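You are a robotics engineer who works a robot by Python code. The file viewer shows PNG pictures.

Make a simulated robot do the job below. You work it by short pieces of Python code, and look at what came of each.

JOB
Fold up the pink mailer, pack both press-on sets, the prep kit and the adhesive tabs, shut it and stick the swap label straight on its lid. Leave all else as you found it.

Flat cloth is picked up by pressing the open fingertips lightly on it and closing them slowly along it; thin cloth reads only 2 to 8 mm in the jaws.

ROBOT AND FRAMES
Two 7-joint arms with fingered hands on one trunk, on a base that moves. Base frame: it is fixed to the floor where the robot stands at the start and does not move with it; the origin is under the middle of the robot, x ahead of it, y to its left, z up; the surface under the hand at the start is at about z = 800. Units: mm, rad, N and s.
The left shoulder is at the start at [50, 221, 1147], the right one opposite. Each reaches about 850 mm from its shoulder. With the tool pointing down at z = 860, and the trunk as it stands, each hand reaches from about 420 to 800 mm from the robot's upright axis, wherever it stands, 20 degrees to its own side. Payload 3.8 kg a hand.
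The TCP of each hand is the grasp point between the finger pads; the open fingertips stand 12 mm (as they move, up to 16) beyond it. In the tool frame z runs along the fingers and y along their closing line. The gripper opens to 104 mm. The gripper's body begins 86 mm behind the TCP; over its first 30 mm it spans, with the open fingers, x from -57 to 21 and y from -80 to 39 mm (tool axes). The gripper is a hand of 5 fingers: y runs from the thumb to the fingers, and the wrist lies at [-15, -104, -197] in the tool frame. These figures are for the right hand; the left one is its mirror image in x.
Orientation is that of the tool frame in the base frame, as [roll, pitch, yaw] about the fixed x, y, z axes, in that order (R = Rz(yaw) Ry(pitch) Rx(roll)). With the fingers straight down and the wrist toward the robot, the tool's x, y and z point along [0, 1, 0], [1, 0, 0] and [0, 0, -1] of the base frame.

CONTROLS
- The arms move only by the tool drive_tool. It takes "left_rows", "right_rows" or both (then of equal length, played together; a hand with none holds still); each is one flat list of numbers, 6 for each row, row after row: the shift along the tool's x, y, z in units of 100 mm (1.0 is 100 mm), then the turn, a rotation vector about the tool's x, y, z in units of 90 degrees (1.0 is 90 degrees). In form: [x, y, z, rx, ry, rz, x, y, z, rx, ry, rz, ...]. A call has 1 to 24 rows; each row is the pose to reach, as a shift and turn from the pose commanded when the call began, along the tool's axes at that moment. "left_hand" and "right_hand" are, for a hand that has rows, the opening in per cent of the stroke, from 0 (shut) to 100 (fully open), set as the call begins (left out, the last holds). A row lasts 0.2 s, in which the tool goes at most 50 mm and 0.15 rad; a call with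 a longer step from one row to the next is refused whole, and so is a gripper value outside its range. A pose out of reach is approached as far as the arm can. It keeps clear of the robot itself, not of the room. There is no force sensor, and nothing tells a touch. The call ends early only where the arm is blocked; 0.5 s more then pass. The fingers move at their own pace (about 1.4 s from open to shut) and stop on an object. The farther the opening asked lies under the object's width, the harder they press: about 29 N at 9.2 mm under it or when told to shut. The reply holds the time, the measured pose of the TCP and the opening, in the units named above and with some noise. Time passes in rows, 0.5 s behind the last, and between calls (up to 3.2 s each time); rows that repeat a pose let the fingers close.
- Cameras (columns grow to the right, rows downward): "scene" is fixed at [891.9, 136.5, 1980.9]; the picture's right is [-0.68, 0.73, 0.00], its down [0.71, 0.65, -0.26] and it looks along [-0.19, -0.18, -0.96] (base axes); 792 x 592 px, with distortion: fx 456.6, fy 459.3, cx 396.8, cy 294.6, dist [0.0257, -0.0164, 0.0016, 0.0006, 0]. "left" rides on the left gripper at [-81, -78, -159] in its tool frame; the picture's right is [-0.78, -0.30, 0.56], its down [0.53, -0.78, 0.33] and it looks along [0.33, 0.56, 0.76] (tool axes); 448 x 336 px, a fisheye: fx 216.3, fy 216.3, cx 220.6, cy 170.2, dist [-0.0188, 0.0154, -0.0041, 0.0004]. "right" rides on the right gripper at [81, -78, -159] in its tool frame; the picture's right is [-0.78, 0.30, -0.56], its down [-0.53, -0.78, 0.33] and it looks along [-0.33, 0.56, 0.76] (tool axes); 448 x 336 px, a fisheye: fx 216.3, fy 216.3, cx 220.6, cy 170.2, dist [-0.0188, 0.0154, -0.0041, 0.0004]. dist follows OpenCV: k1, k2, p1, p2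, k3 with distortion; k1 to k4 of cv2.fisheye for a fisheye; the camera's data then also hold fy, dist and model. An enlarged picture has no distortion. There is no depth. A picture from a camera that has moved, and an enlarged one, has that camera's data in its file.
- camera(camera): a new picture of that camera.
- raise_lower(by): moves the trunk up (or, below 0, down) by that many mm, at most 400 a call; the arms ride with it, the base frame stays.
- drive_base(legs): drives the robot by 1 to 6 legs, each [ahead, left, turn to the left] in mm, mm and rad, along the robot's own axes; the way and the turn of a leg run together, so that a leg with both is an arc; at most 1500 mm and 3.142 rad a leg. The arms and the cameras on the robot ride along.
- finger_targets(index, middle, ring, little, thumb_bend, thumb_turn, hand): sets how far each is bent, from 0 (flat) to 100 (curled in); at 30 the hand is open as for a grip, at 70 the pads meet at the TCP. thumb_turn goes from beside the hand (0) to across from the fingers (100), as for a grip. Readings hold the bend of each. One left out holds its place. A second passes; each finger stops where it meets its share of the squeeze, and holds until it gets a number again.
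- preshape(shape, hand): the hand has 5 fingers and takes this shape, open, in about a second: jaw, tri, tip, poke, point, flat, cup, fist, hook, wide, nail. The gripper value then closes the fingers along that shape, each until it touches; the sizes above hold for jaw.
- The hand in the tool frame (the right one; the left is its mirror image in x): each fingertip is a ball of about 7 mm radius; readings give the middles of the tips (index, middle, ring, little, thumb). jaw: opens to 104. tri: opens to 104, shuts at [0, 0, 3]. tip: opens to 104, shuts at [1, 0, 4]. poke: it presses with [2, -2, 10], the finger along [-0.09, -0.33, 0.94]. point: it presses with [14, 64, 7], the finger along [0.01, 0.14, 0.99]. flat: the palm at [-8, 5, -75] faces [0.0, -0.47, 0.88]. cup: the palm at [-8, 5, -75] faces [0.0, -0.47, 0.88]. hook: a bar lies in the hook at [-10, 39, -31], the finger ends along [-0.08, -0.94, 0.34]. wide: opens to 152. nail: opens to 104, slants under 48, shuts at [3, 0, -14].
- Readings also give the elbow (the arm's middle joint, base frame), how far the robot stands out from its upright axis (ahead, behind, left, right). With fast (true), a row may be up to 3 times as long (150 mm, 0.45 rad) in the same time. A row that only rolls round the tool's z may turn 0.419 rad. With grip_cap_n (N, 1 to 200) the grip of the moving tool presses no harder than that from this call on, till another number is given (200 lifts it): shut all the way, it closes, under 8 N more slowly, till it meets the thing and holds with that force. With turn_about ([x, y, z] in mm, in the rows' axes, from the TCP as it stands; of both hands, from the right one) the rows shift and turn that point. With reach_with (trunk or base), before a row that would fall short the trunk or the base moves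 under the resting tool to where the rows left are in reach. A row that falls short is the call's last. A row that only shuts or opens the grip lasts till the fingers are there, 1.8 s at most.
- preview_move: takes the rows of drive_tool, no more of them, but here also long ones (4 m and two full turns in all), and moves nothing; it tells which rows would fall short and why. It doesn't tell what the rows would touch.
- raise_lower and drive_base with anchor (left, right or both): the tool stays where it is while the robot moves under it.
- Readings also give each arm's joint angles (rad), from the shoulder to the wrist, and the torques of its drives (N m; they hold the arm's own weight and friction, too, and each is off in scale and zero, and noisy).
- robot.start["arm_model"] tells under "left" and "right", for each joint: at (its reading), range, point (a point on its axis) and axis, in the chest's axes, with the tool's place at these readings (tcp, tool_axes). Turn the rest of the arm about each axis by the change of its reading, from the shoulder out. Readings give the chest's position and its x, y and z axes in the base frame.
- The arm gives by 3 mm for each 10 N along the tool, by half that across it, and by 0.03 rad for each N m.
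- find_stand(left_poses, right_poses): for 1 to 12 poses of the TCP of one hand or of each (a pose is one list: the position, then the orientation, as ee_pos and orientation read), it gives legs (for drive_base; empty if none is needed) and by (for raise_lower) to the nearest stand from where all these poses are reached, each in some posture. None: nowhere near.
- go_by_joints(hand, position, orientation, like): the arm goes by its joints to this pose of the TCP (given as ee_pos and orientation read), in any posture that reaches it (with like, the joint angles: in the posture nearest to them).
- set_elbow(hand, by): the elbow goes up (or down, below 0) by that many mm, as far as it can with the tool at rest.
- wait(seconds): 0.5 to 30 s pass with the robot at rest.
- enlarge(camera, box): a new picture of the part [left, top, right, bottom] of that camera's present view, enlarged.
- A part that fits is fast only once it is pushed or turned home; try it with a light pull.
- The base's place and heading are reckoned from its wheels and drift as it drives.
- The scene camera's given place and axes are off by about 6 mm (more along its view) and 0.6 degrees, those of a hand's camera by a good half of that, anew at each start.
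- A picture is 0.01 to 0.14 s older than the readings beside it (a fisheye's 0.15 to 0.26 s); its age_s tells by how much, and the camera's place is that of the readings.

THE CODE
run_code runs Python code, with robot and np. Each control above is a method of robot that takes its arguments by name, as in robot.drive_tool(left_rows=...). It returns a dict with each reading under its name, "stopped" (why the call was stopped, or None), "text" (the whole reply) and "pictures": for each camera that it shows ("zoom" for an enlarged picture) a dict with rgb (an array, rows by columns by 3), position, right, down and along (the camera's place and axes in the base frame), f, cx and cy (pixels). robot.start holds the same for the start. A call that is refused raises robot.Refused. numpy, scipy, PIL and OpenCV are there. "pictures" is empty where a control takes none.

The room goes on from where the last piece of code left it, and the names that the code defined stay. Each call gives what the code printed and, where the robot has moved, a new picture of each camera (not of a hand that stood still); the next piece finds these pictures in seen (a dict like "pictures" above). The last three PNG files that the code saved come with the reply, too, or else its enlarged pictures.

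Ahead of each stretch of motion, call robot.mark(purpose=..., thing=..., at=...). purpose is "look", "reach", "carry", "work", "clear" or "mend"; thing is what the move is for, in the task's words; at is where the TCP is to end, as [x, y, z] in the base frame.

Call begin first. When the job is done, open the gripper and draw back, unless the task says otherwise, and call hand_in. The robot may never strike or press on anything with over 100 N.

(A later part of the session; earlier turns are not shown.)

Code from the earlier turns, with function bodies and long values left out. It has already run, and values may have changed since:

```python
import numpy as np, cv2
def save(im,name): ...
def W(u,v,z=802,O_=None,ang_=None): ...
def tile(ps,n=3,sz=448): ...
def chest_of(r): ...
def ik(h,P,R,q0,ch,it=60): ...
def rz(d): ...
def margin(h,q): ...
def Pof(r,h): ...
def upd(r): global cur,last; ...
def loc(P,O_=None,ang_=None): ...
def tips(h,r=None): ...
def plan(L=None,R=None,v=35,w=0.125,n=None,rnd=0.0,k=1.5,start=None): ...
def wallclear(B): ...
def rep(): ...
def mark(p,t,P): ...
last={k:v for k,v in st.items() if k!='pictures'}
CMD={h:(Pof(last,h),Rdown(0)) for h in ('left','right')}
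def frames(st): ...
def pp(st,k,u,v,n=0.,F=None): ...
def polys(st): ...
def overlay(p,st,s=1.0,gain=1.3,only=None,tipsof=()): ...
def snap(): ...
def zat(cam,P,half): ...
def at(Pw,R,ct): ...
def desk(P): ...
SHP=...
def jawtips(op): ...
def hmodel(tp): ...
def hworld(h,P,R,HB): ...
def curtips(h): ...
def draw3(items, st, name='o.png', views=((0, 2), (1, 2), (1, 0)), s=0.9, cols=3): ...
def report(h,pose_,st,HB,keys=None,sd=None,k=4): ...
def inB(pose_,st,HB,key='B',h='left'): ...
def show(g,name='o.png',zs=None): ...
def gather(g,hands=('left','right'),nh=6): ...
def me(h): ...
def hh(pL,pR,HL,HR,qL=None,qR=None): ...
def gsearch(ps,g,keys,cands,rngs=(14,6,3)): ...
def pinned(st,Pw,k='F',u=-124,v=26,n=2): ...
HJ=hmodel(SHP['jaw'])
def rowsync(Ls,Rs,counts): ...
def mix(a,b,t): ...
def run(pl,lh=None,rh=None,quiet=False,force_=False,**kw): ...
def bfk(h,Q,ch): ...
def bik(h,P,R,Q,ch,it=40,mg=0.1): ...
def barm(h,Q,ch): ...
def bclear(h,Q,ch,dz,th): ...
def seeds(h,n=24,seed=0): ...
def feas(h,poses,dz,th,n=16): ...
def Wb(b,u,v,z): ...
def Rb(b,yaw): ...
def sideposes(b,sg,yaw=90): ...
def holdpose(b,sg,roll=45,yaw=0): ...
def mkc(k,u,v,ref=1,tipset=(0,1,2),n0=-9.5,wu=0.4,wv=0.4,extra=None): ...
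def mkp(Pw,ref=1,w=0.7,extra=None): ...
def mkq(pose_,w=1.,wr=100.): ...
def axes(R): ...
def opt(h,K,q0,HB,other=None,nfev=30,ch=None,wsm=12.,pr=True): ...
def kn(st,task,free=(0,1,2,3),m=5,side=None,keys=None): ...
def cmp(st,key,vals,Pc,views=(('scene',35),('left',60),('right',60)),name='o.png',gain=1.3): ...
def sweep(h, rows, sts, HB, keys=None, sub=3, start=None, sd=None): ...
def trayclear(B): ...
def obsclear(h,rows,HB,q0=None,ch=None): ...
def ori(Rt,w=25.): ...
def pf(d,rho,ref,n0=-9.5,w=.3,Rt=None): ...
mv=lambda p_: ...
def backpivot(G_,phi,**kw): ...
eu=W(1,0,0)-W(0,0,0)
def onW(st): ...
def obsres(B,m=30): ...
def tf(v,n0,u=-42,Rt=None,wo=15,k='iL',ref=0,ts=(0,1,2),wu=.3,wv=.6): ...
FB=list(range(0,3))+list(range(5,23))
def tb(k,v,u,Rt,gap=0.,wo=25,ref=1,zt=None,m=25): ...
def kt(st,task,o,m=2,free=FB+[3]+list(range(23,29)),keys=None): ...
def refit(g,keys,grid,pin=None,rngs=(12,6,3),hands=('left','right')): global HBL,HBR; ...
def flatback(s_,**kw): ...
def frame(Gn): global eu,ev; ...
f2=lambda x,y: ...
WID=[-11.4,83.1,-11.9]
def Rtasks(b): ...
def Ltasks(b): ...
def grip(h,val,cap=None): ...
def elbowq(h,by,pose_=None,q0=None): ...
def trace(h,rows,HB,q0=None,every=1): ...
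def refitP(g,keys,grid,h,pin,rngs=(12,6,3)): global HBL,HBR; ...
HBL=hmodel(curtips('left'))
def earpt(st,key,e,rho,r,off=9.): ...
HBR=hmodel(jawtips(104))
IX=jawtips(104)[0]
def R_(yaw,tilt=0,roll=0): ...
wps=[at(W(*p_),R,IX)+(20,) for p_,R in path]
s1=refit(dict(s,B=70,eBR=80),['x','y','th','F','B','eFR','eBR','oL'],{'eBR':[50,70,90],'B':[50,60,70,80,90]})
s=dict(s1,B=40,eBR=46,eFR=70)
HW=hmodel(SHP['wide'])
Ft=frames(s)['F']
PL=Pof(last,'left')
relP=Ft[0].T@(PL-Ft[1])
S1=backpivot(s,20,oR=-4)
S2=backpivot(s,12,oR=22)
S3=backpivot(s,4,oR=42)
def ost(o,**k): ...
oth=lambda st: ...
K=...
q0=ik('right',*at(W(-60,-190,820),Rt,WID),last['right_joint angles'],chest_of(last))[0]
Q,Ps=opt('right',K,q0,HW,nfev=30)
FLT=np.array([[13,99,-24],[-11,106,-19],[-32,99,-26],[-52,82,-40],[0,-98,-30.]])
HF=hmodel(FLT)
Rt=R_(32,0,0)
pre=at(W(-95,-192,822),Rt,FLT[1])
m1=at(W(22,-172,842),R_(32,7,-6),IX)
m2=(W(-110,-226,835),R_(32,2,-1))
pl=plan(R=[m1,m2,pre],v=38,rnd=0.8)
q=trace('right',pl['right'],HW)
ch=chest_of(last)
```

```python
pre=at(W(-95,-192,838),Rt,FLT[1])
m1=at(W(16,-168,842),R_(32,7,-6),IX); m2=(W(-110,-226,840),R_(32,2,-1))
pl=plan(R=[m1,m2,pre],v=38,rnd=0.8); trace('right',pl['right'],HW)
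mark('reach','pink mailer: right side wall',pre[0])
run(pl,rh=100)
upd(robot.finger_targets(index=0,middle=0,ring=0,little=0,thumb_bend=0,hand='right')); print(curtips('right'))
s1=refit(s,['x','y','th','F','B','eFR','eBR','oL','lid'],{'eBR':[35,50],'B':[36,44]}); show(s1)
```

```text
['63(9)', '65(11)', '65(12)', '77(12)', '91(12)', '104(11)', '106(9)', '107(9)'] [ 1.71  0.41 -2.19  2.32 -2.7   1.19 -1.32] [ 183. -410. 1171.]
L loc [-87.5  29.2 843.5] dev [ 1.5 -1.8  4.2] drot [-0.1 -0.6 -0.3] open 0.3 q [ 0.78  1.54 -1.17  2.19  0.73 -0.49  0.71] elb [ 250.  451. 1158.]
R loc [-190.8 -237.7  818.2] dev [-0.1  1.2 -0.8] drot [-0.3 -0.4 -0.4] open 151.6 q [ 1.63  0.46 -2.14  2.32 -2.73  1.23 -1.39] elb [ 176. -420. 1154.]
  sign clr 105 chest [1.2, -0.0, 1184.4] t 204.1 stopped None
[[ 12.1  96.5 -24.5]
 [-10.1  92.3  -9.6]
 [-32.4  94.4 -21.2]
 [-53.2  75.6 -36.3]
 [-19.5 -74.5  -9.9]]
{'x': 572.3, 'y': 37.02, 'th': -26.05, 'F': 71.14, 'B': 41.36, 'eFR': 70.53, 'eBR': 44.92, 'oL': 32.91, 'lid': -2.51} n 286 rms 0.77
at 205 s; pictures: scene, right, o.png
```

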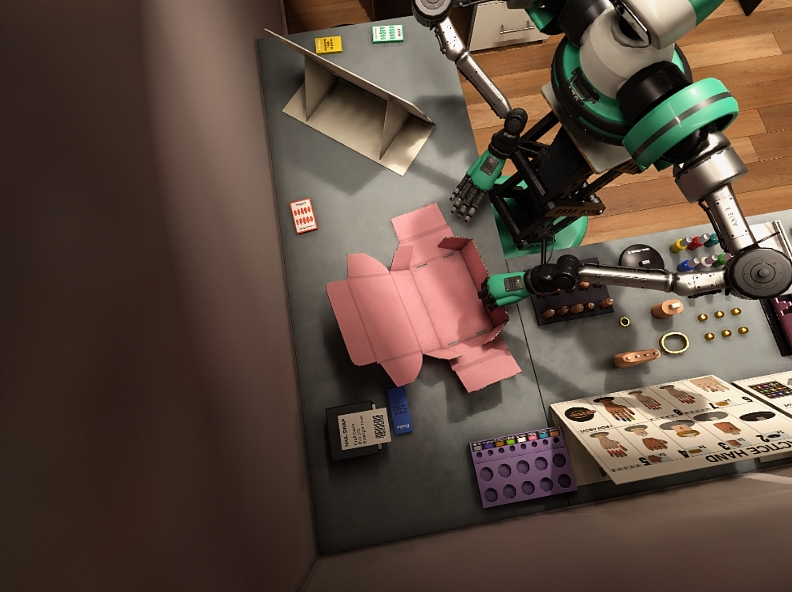

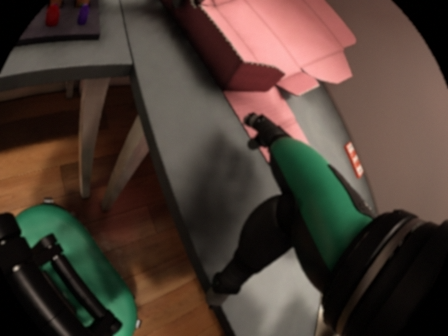

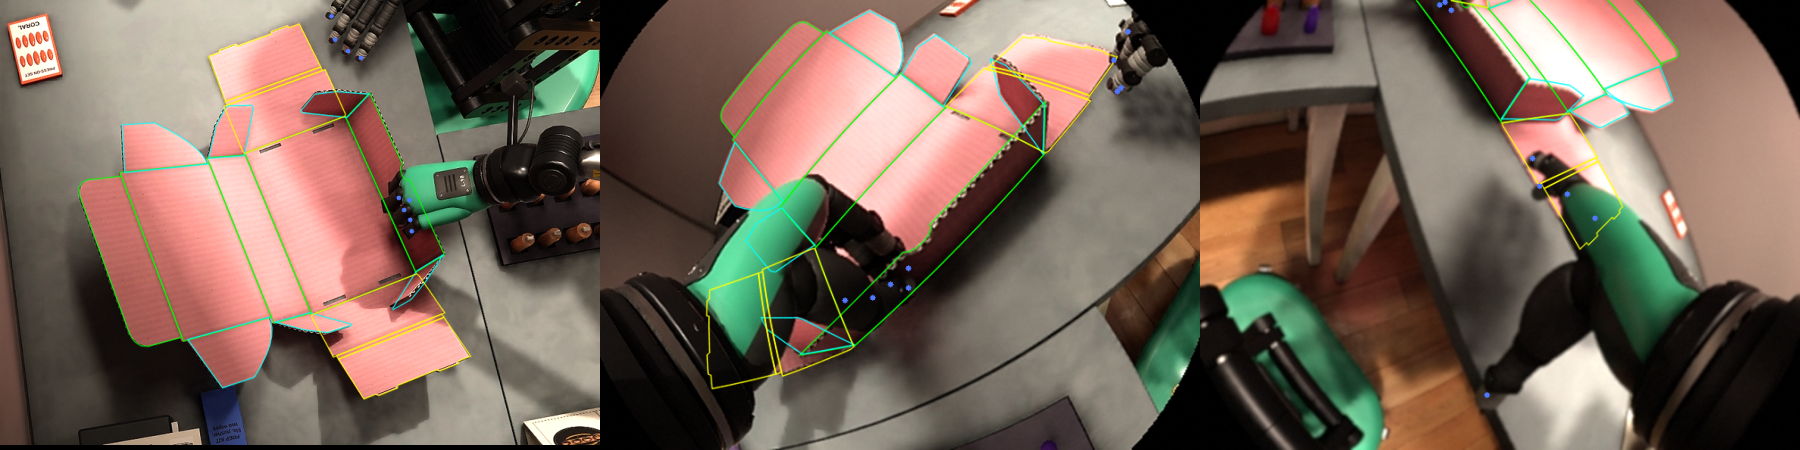

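```python
s=s1; frame(s); snap(); FLT=curtips('right'); print(FLT); HF=hmodel(FLT); HBL=hmodel(curtips('left'))
Ft=frames(s)['F']; PL=Pof(last,'left'); relP=Ft[0].T@(PL-Ft[1]); relR=Ft[0].T@CMD['left'][1]; print('relP',relP.round(1), axes(CMD['left'][1]), inB(me('left'),s,HBL,'F').round())
S1=backpivot(s,22,oR=0); S2=backpivot(s,13,oR=22); S3=backpivot(s,4,oR=42)
Ls=[onW(backpivot(s,p_)) for p_ in (6,12,17,22)]; trace('left',Ls,HBL)
print([ (k,Q_[:,2].min().round()) for k,Q_ in polys(S1).items() if k in ('T','dL','lid')])
Rt=R_(30,0,0)
K=[kt(S1,tb('oR',-188,-50,Rt,gap=3,zt=811),oth(S1),m=3),
   kt(S2,tb('oR',-186,-48,Rt),oth(S2)),
   kt(S3,tb('oR',-182,-46,Rt),oth(S3)),
   kt(ost(60),tb('oR',-180,-42,R_(38,0,0)),oth(s)),
   kt(ost(78),tb('oR',-178,-36,R_(50,0,0)),oth(s)),
   kt(ost(95),tb('oR',-176,-30,R_(62,0,0)),oth(s))]
Q,Ps=opt('right',K,np.array(last['right_joint angles']),HF,nfev=30); print(Q.round(2))
draw3([(K[i]['st'],[hworld('right',*Ps[i],HF),K[i]['other']]) for i in (0,2,5)],s,s=1.0)
```

```text
[[ 12.1  96.5 -24.5]
 [-10.1  92.3  -9.6]
 [-32.4  94.4 -21.2]
 [-53.2  75.6 -36.3]
 [-19.5 -74.5  -9.9]]
relP [-118.1   30.3   -2.1] ('y', [0.95, -0.27, 0.12], 'z', [0.12, -0.03, -0.99]) [[-114.   22.    3.]
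 [-114.   40.    4.]
 [-119.   55.    4.]
 [-126.   71.   15.]
 [-117.   30.   -8.]]
['248(6)', '243(6)', '239(6)', '237(6)'] [ 1.04  1.27 -1.03  1.93  1.37 -1.15  0.29] [ 306.  411. 1126.]
[('lid', np.float64(828.0)), ('T', np.float64(870.0)), ('dL', np.float64(829.0))]
cost 29
[-151.0, -223.0, 801.0] y [0.88, 0.47, -0.0] z [-0.01, 0.01, -1.0] tip1 [-65.0, -188.0, 811.0] th [-207.0, -276.0, 811.0] ['27:iR -1', '20:iR 3', '28:iR 3'] zmin 803 m 0.22
[-136.0, -237.0, 804.0] y [0.87, 0.5, -0.0] z [-0.0, -0.0, -1.0] tip1 [-51.0, -199.0, 813.0] th [-190.0, -291.0, 815.0] ['8:oR -1', '9:oR 3', '19:iR 8'] zmin 806 m 0.22
[-133.0, -239.0, 813.0] y [0.83, 0.56, -0.01] z [-0.01, 0.0, -1.0] tip1 [-51.0, -195.0, 822.0] th [-183.0, -297.0, 823.0] ['8:iR -1', '9:sR -1', '10:oR 5'] zmin 814 m 0.23
[-119.0, -233.0, 827.0] y [0.76, 0.64, 0.02] z [0.0, 0.02, -1.0] tip1 [-42.0, -181.0, 838.0] th [-163.0, -296.0, 835.0] ['8:iR -2', '9:iR -1', '7:iR 1'] zmin 828 m 0.22
[-104.0, -221.0, 841.0] y [0.66, 0.75, 0.05] z [0.04, 0.03, -1.0] tip1 [-35.0, -159.0, 855.0] th [-139.0, -290.0, 848.0] ['0:oR -1', '10:iR 0', '9:iR 3'] zmin 840 m 0.20
[-89.0, -208.0, 846.0] y [0.54, 0.84, 0.06] z [0.07, 0.03, -1.0] tip1 [-32.0, -136.0, 862.0] th [-113.0, -281.0, 852.0] ['0:eFR -1', '10:eFR 3', '9:iR 10'] zmin 845 m 0.18
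[[ 1.8   0.29 -2.28  2.16 -2.64  1.05 -1.19]
 [ 1.84  0.33 -2.31  2.16 -2.64  0.98 -1.24]
 [ 1.9   0.36 -2.33  2.17 -2.64  0.89 -1.29]
 [ 1.96  0.37 -2.35  2.15 -2.64  0.77 -1.37]
 [ 2.01  0.36 -2.37  2.11 -2.64  0.63 -1.47]
 [ 2.05  0.32 -2.39  2.04 -2.65  0.48 -1.57]]
at 205 s; pictures: o.png
```

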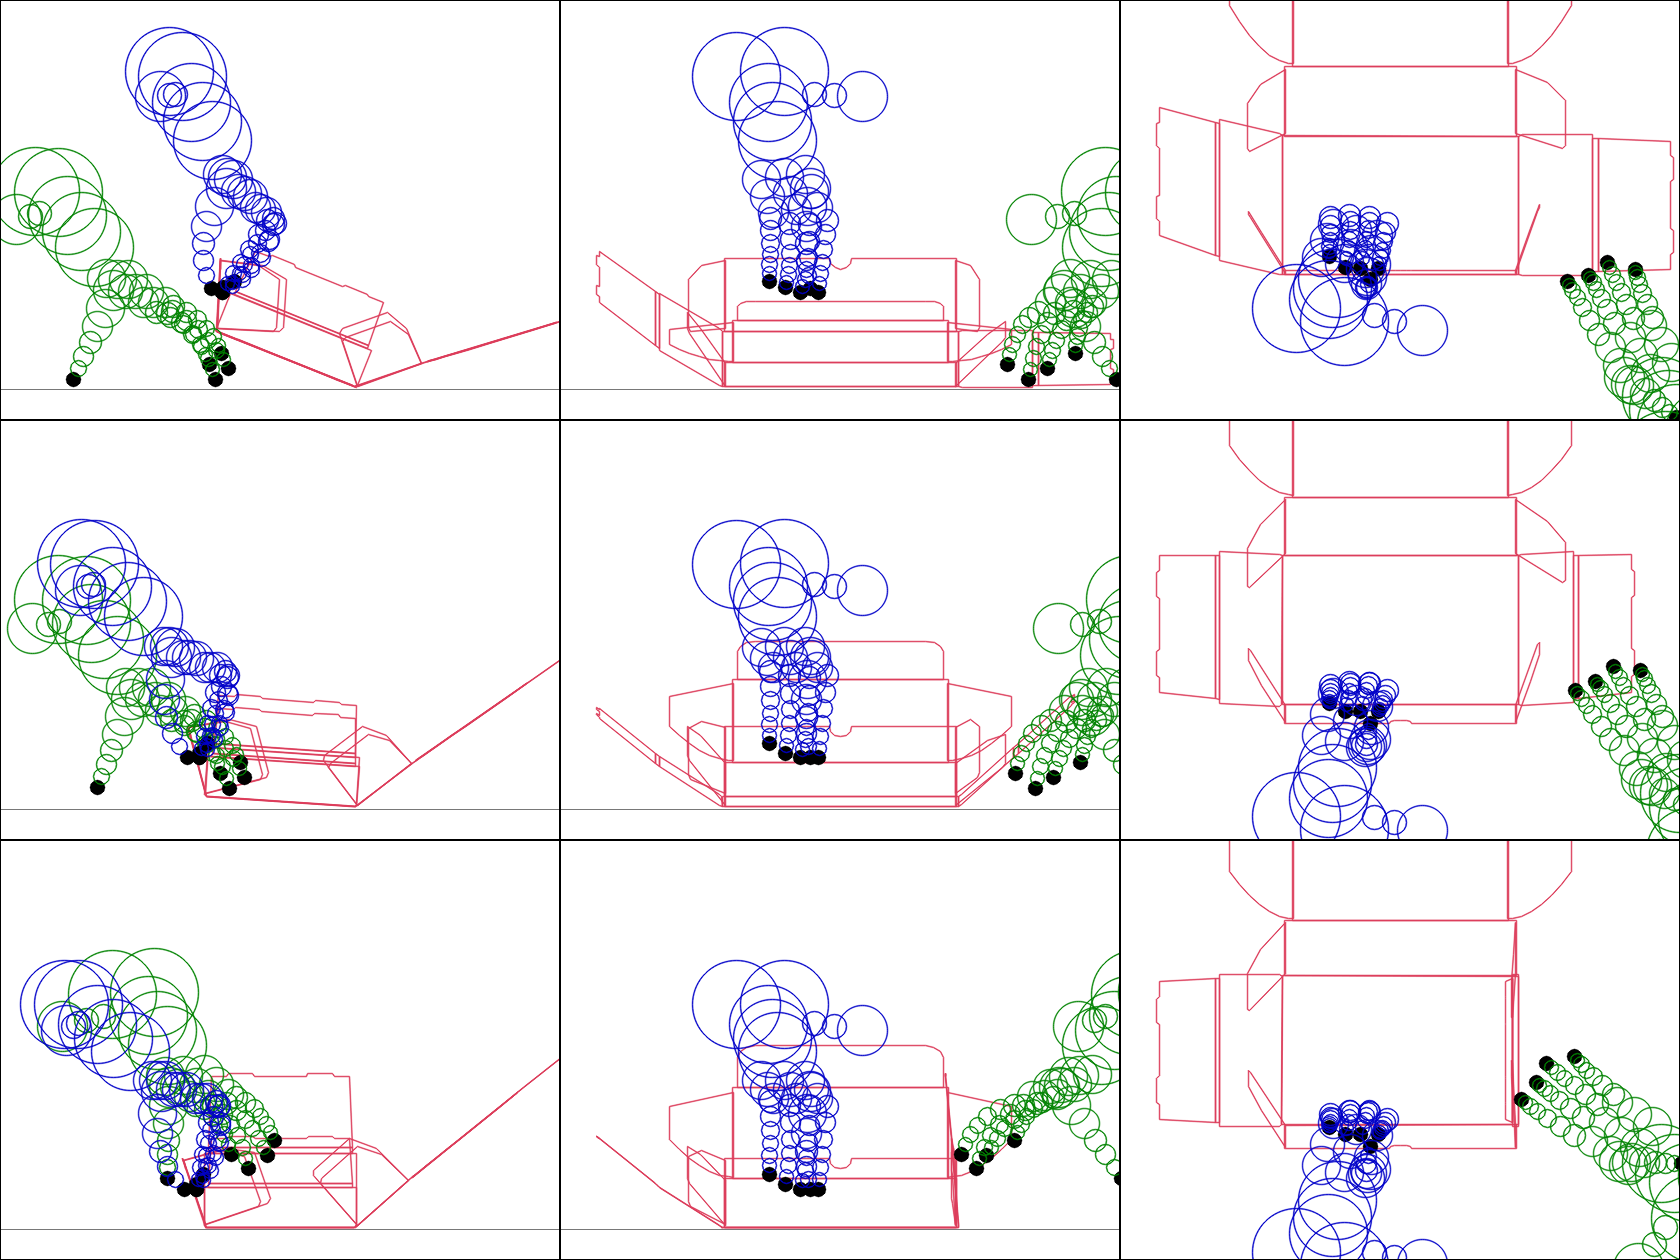

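```python
Rt=R_(20,0,0)
low=at(W(-92,-190,812),Rt,FLT[1]); q=trace('right',[mix(CMD['right'],low,.5),low],HF); print(margin('right',q),bclear('right',q[None],chest_of(last),30,np.degrees(-0.368)))
S1=backpivot(s,24,oR=0)
Ls=[onW(backpivot(s,p_)) for p_ in (3,8,13,19,24)]
pl=plan(L=Ls,R=[low],v=16,w=0.08); print(len(pl['left']),hh(pl['left'][-1],low,HBL,HF),[report('right',pl['right'][i],backpivot(s,p_),HF,k=1) for i,p_ in ((0,0),(2,6),(4,15),(-1,24))])
Bl=hworld('right',*low,HF); print((Bl[:,2]-Bl[:,3]).min())
mark('work','pink mailer: lift its front to get under the right side wall',Ls[-1][0])
run(pl)
s1=refitP(S1,['x','y','z','th','pitch','roll','F','B','oR','oL'],{'th':[s['th']-5,s['th'],s['th']+5]},'left',('F',*relP)); show(s1)
```

```text
['90(9)', '78(9)'] [ 1.52  0.32 -2.07  2.18 -2.68  1.38 -1.24] [ 197. -383. 1122.]
0.1862292090270521 [61.95]
7 ('d 192 L0 R9', [-55.0, 22.0, 903.0], [-105.0, -172.0, 847.0]) [['1:oR 31'], ['2:iR 15'], ['2:iR 14'], ['21:iR 32']]
804.5
L loc [-59.2  30.4 908. ] dev [0.6 0.1 0.3] drot [ 0.5 -0.2 -0.3] open 0.2 q [ 1.13  1.24 -1.09  1.89  1.4  -1.2   0.28] elb [ 318.  399. 1128.]
R loc [-180.3 -210.8  803.6] dev [1.9 1.3 1.2] drot [-0.3 -0.9  0.2] open 160.3 q [ 1.53  0.31 -2.07  2.18 -2.69  1.4  -1.24] elb [ 197. -383. 1123.]
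  sign clr 78 chest [1.2, -0.3, 1183.2] t 207.2 stopped None
{'x': 578.46, 'y': 32.82, 'z': 840.97, 'th': -27.21, 'pitch': 18.95, 'roll': 0.01, 'F': 80.4, 'B': 48.33, 'oR': -11.14, 'oL': 33.47} n 128 rms 0.95
at 207 s; pictures: scene, right, left, o.png
```

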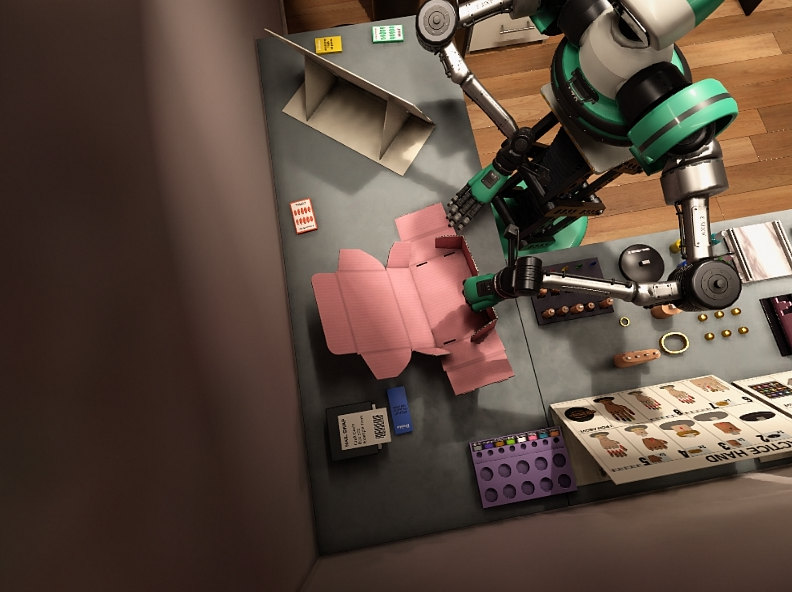

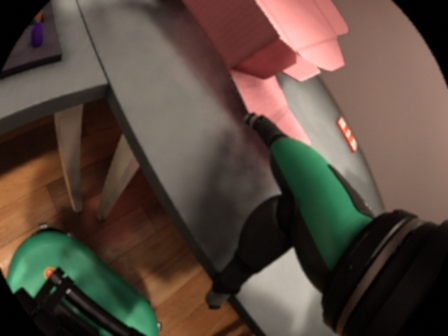

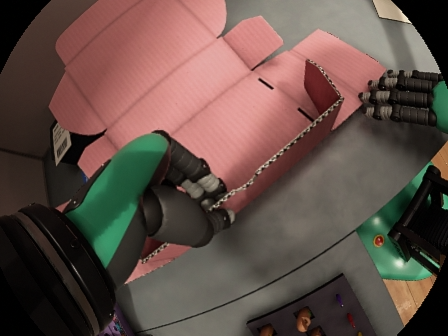

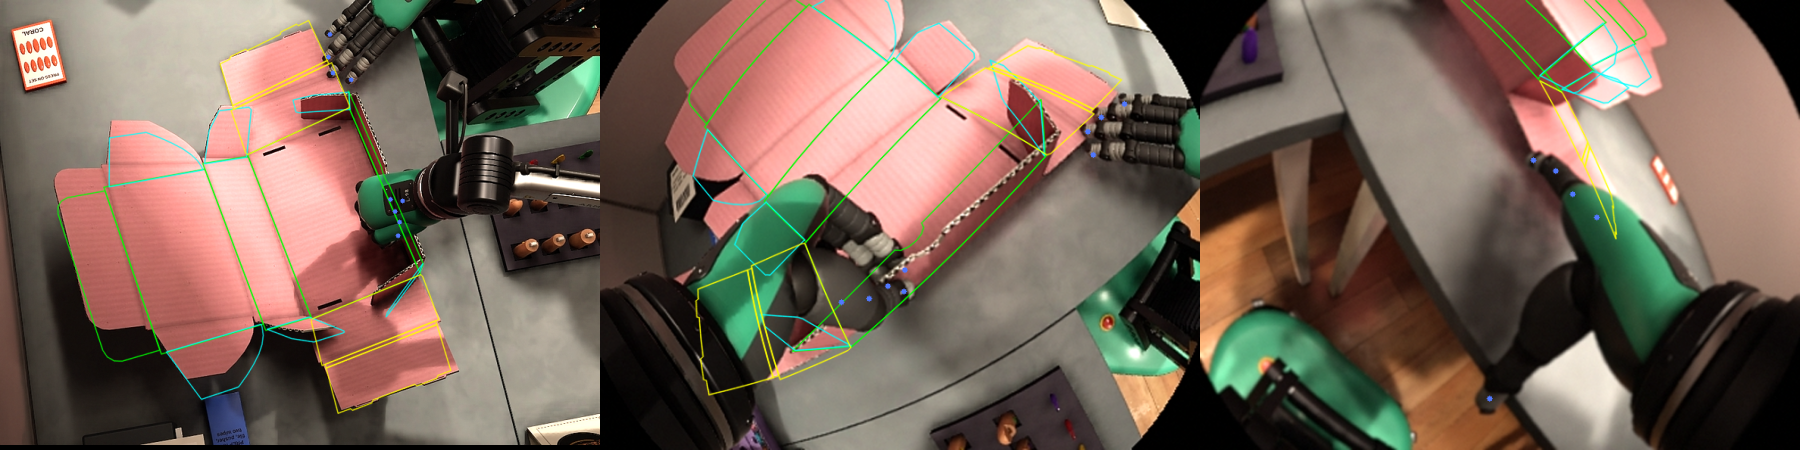

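```python
ps=gather(s1); cands=[]
for ph in (12,16,20):
  for th_ in (-34,-31,-28):
    for F_ in (72,82):
        g=backpivot(dict(s,th=th_,F=F_),ph,oR=0); d=pinned(g,Pof(last,'left'),'F',-138,30,-2); g.update(x=d['x'],y=d['y']); cands.append(g)
s1=gsearch(ps,cands[8],['x','y','z','th','pitch','roll','F','B','oR','oL','eFR','eBR','lid'],cands,(14,6,3)); show(s1)
print(inB(me('left'),s1,hmodel(curtips('left')),'F').round(), loc(pp(s1,'base',74.5,0)).round(), loc(pp(s1,'oR',-76,-190)).round(), last['left_opening'])
```

```text
{'x': 582.84, 'y': 34.92, 'z': 846.15, 'th': -29.28, 'pitch': 7.9, 'roll': 7.6, 'F': 86.12, 'B': 40.78, 'oR': 0.2, 'oL': 26.95, 'eFR': 69.87, 'eBR': 42.99, 'lid': -2.31} n 257 rms 0.88
[[-119.   23.    4.]
 [-117.   39.    4.]
 [-119.   55.    5.]
 [-124.   72.   13.]
 [-122.   31.   -8.]] [ 84.  -1. 836.] [ -79. -181.  832.] 0.2
at 207 s; pictures: o.png
```

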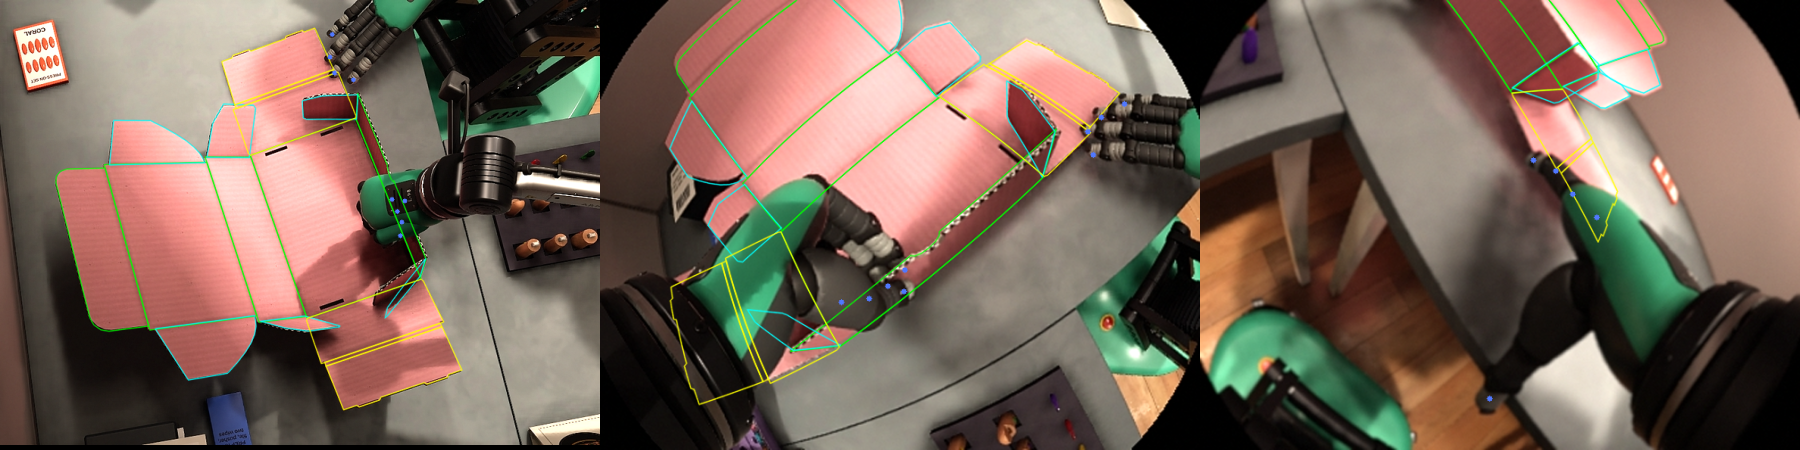

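```python
ims=[]
for c,P_,hf in (('left',pp(s1,'oR',0,-150),75),('right',pp(s1,'oR',-20,-130),70),('scene',pp(s1,'oR',0,-160),60),('left',pp(s1,'F',-120,20),55),('scene',pp(s1,'base',0,120),60),('right',pp(s1,'oR',-76,-170),35)):
    p=zat(c,P_,hf); im=overlay(p,s1,600/p['rgb'].shape[1],gain=1.4); ims.append(im)
save(tile(ims,3,600),'o.png'); rep()
```

```text
L loc [-59.2  30.4 908. ] dev [0.6 0.1 0.3] drot [ 0.5 -0.2 -0.3] open 0.2 q [ 1.13  1.24 -1.09  1.89  1.4  -1.2   0.28] elb [ 318.  399. 1128.]
R loc [-180.3 -210.8  803.6] dev [1.9 1.3 1.2] drot [-0.3 -0.9  0.2] open 160.3 q [ 1.53  0.31 -2.07  2.18 -2.69  1.4  -1.24] elb [ 197. -383. 1123.]
  sign clr 78 chest [1.2, -0.3, 1183.2] t 207.2 stopped None
at 207 s; pictures: o.png
```

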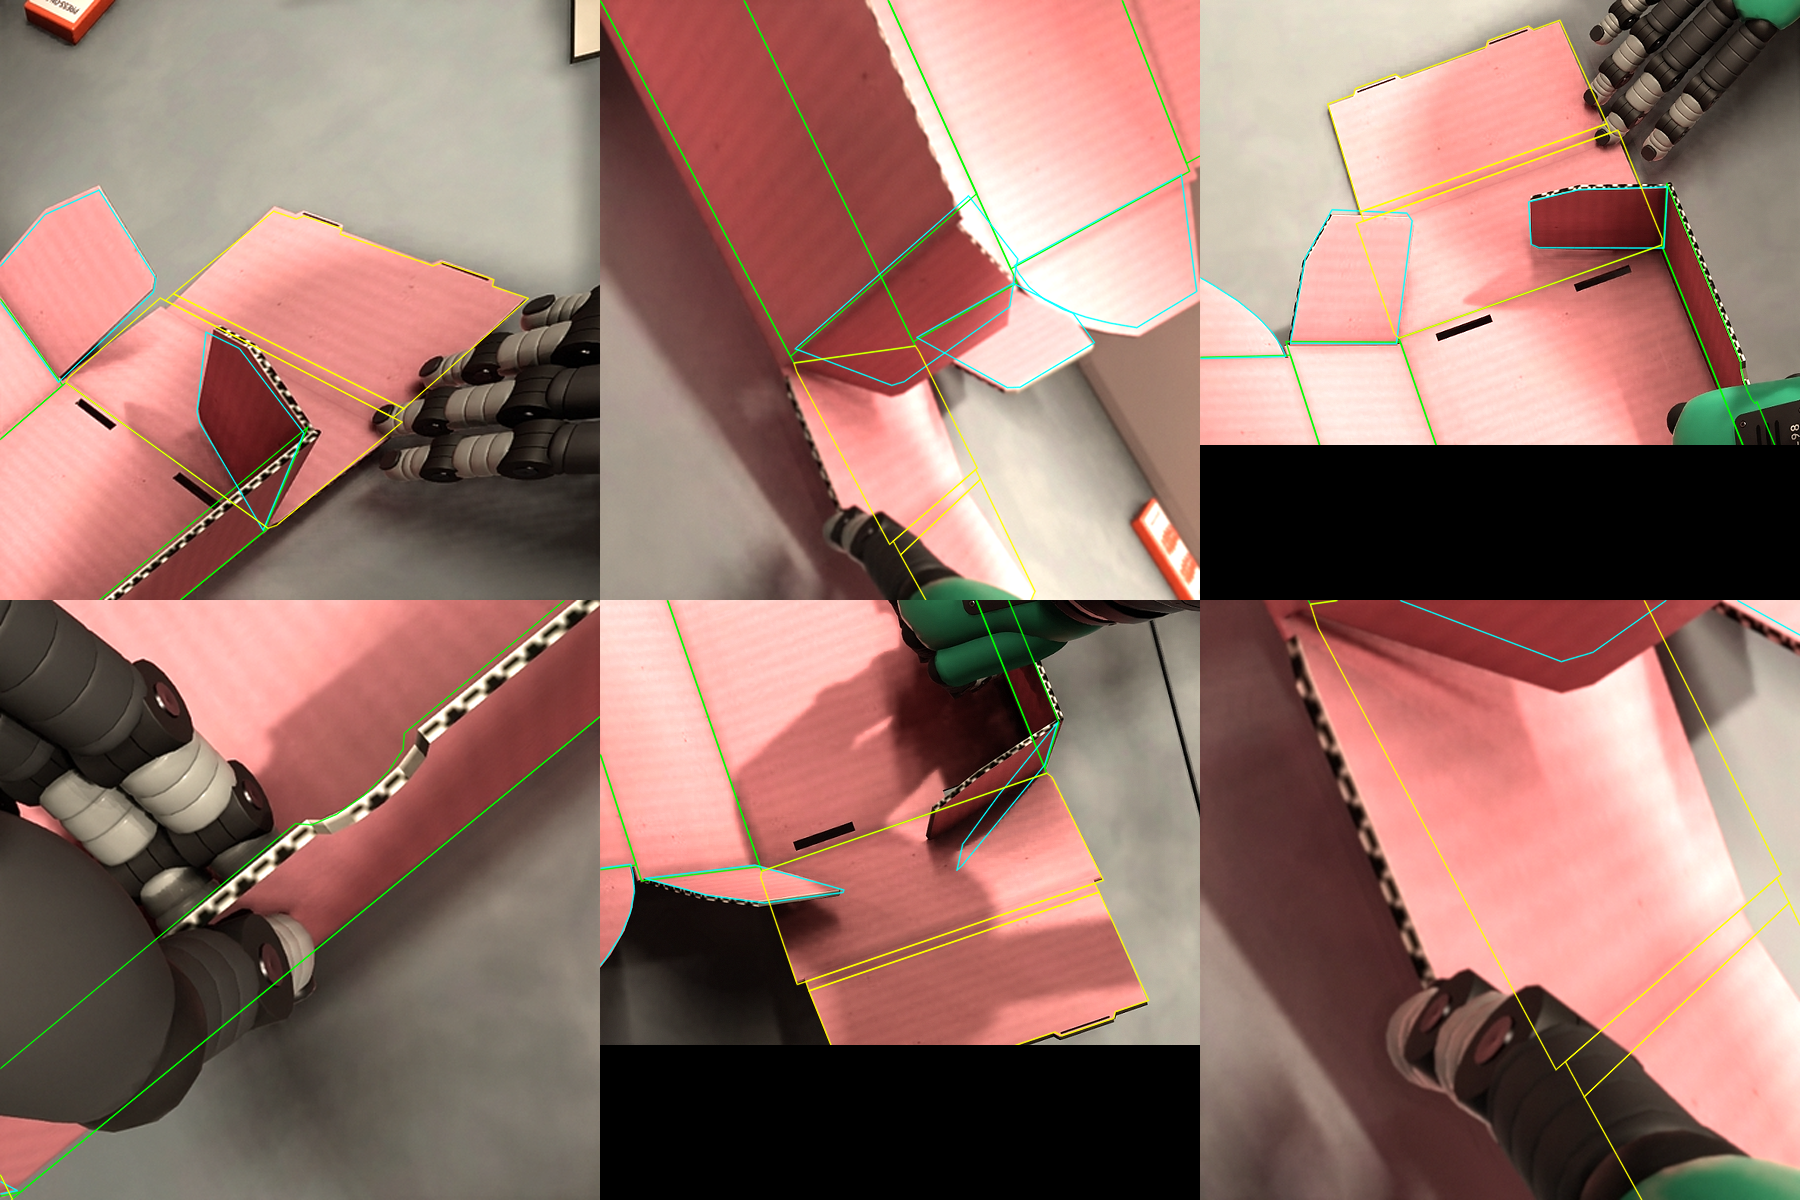

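```python
b=(CMD['right'][0]-28*eu+np.array([0,0,2.]),CMD['right'][1]); pl=plan(R=[b],v=16); q=trace('right',pl['right'],HF); print(bclear('right',q[None],chest_of(last),30,np.degrees(-0.368)))
mark('mend','pink mailer: free the right side wall',b[0])
run(pl)
ps=gather(s1); cands=[]
for ph in (12,17,22):
  for th_ in (-33,-29):
    for ro in (0,5):
        g=backpivot(dict(s,th=th_,F=95-ph,roll=ro,eFL=66),ph,oR=0); g.update(pinned(g,Pof(last,'left'),'F',*relP)); cands.append(g)
s1=gsearch(ps,cands[8],['x','y','z','th','pitch','roll','F','B','oR','oL','eFR','eBR','lid'],cands,(14,6,3)); show(s1)
print(inB(me('left'),s1,hmodel(curtips('left')),'F').round(), loc(pp(s1,'base',74.5,0)).round(), loc(pp(s1,'oR',-76,-190)).round(), last['left_opening'])
```

```text
['78(9)', '80(9)', '82(9)', '83(9)'] [ 1.5   0.28 -2.07  2.23 -2.69  1.47 -1.2 ] [ 201. -374. 1114.]
[39.66]
L loc [-59.7  30.7 908.1] dev [0.1 0.4 0.4] drot [ 0.4 -0.  -0.4] open 0.2 q [ 1.12  1.24 -1.09  1.89  1.4  -1.2   0.28] elb [ 315.  402. 1128.]
R loc [-208.  -212.   803.7] dev [ 2.2  0.1 -0.7] drot [-0.1 -0.6 -0.3] open 160.2 q [ 1.5   0.28 -2.08  2.23 -2.7   1.47 -1.19] elb [ 201. -372. 1112.]
  sign clr 83 chest [1.4, -0.3, 1183.2] t 208.5 stopped None
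{'x': 577.29, 'y': 34.05, 'z': 845.69, 'th': -32.67, 'pitch': 11.79, 'roll': 7.0, 'F': 83.45, 'B': 42.23, 'oR': 0.39, 'oL': 27.18, 'eFR': 71.45, 'eBR': 43.54, 'lid': -2.79} n 289 rms 0.67
[[-115.   23.    4.]
 [-111.   37.    5.]
 [-113.   55.    4.]
 [-120.   72.   11.]
 [-118.   31.   -8.]] [ 78.  -9. 830.] [ -94. -179.  839.] 0.2
at 208 s; pictures: scene, right, o.png
```

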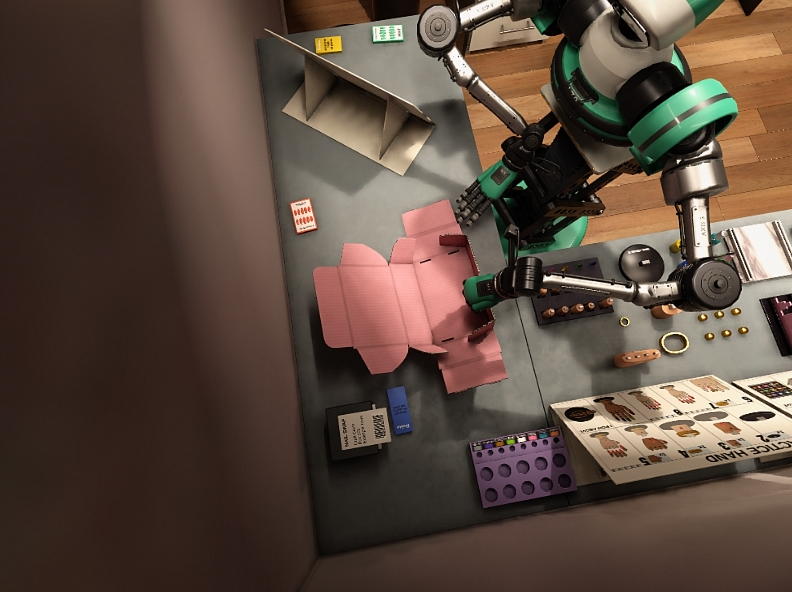

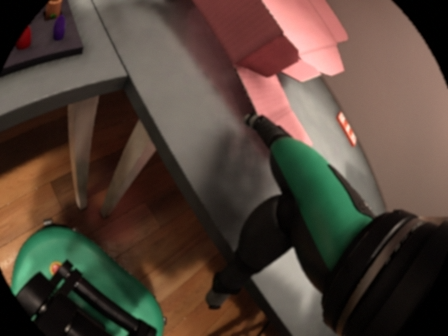

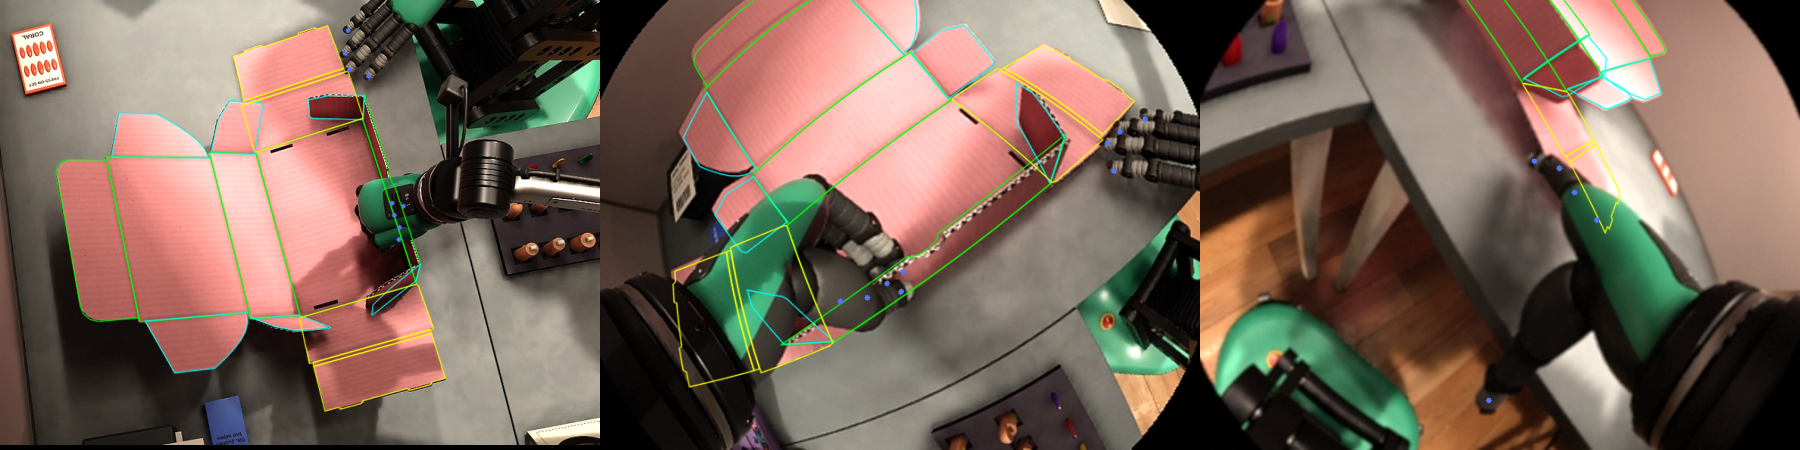

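```python
T_=tips('right'); print(loc(T_).round())
ims=[];zs=[]
for c,P_,hf in (('left',T_[1],38),('right',T_[1],45),('scene',T_[1],33)):
    p=zat(c,P_,hf); zs.append(p); im=overlay(p,s1,600/p['rgb'].shape[1],gain=1.5,only=['oR','iR'],tipsof=('right',)); ims.append(im)
save(tile(ims,3,600),'o.png')
```

```text
[[-121. -168.  829.]
 [-100. -186.  831.]
 [-104. -210.  830.]
 [-118. -236.  842.]
 [-272. -255.  813.]]
at 208 s; pictures: o.png
```

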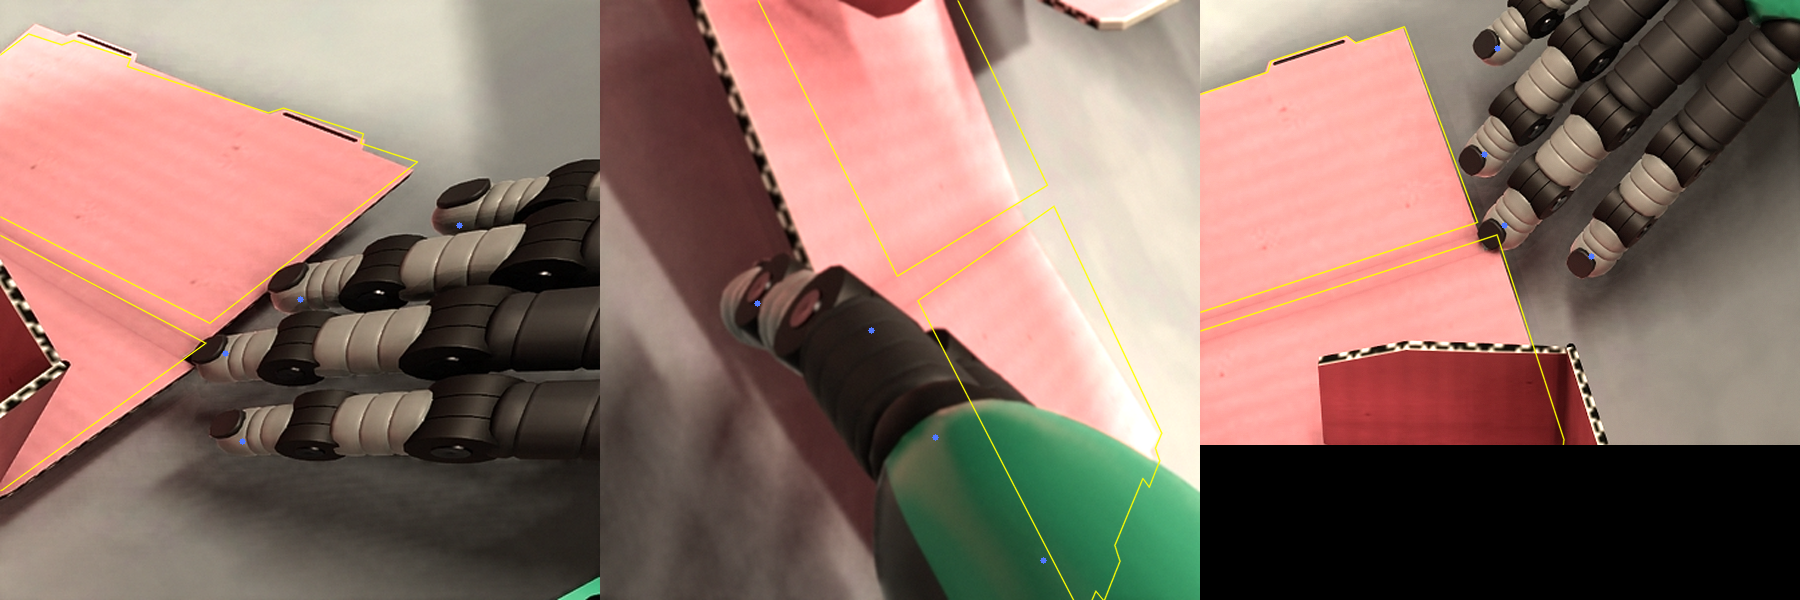

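```python
print(curtips('right')); FLT=curtips('right'); HF=hmodel(FLT)
print('tuck desk',[desk(p_).round() for p_ in polys(s1)['T'][[1,4,5,8]]], 'wall',wallclear(np.c_[polys(S1)['T'],np.zeros(10)]))
L1=(CMD['left'][0]+16*eu,rz(5)@CMD['left'][1]); R1=(CMD['right'][0]-8*eu,CMD['right'][1])
pl=plan(L=[L1],R=[R1],v=10,w=0.04); trace('left',pl['left'],HBL)
mark('mend','pink mailer: free the right side wall',L1[0])
run(pl)
def lifit(g0,phs=(14,19,24),ths=(-33,-29,-25),ros=(0,6),el=95,oR=0):
    ps=gather(g0); cands=[]
    for ph in phs:
      for th_ in ths:
        for ro in ros:
            g=backpivot(dict(s,th=th_,F=el-ph,roll=ro,eFL=66),ph,oR=oR); g.update(pinned(g,Pof(last,'left'),'F',*relP)); cands.append(g)
    return gsearch(ps,cands[len(cands)//2],['x','y','z','th','pitch','roll','F','B','oR','oL','eFR','eBR','lid'],cands,(14,6,3))
s1=lifit(s1); show(s1)
print(inB(me('left'),s1,hmodel(curtips('left')),'F').round(), loc(pp(s1,'base',74.5,0)).round(), loc(pp(s1,'oR',-76,-190)).round(), loc(tips('right')).round())
```

```text
[[ 12.1  96.5 -24.5]
 [-12.  110.2 -26.1]
 [-32.9  98.9 -25.6]
 [-52.9  77.1 -37.1]
 [-19.5 -74.5  -9.9]]
tuck desk [array([-188.,  477.]), array([-170.,  494.]), array([ -2., 502.]), array([ 16., 487.])] wall 68.07674688043866
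['239(6)', '239(6)', '239(6)', '239(6)'] [ 1.13  1.2  -1.09  1.85  1.36 -1.21  0.37] [ 322.  395. 1124.]
L loc [-42.7  30.3 906.1] dev [ 1.1  0.  -1.6] drot [-0.1  0.7 -0.3] open 0.2 q [ 1.13  1.19 -1.09  1.84  1.37 -1.22  0.35] elb [ 321.  394. 1125.]
R loc [-217.2 -211.9  804.5] dev [1.  0.2 0.1] drot [-0.1 -0.3 -0.1] open 160.2 q [ 1.49  0.27 -2.08  2.25 -2.71  1.49 -1.18] elb [ 206. -372. 1108.]
  sign clr 84 chest [1.4, -0.3, 1183.2] t 210.3 stopped None
{'x': 585.6, 'y': 29.27, 'z': 832.38, 'th': -28.59, 'pitch': 24.21, 'roll': -0.4, 'F': 75.38, 'B': 34.92, 'oR': 1.32, 'oL': 31.55, 'eFR': 71.79, 'eBR': 46.53, 'lid': -2.71} n 370 rms 0.69
[[-115.   23.    6.]
 [-113.   38.    7.]
 [-116.   55.    6.]
 [-126.   71.   13.]
 [-117.   31.   -6.]] [ 83.  -4. 802.] [ -61. -188.  866.] [[-131. -168.  829.]
 [-114. -187.  824.]
 [-115. -210.  829.]
 [-126. -236.  843.]
 [-281. -256.  814.]]
at 210 s; pictures: scene, right, left, o.png
```

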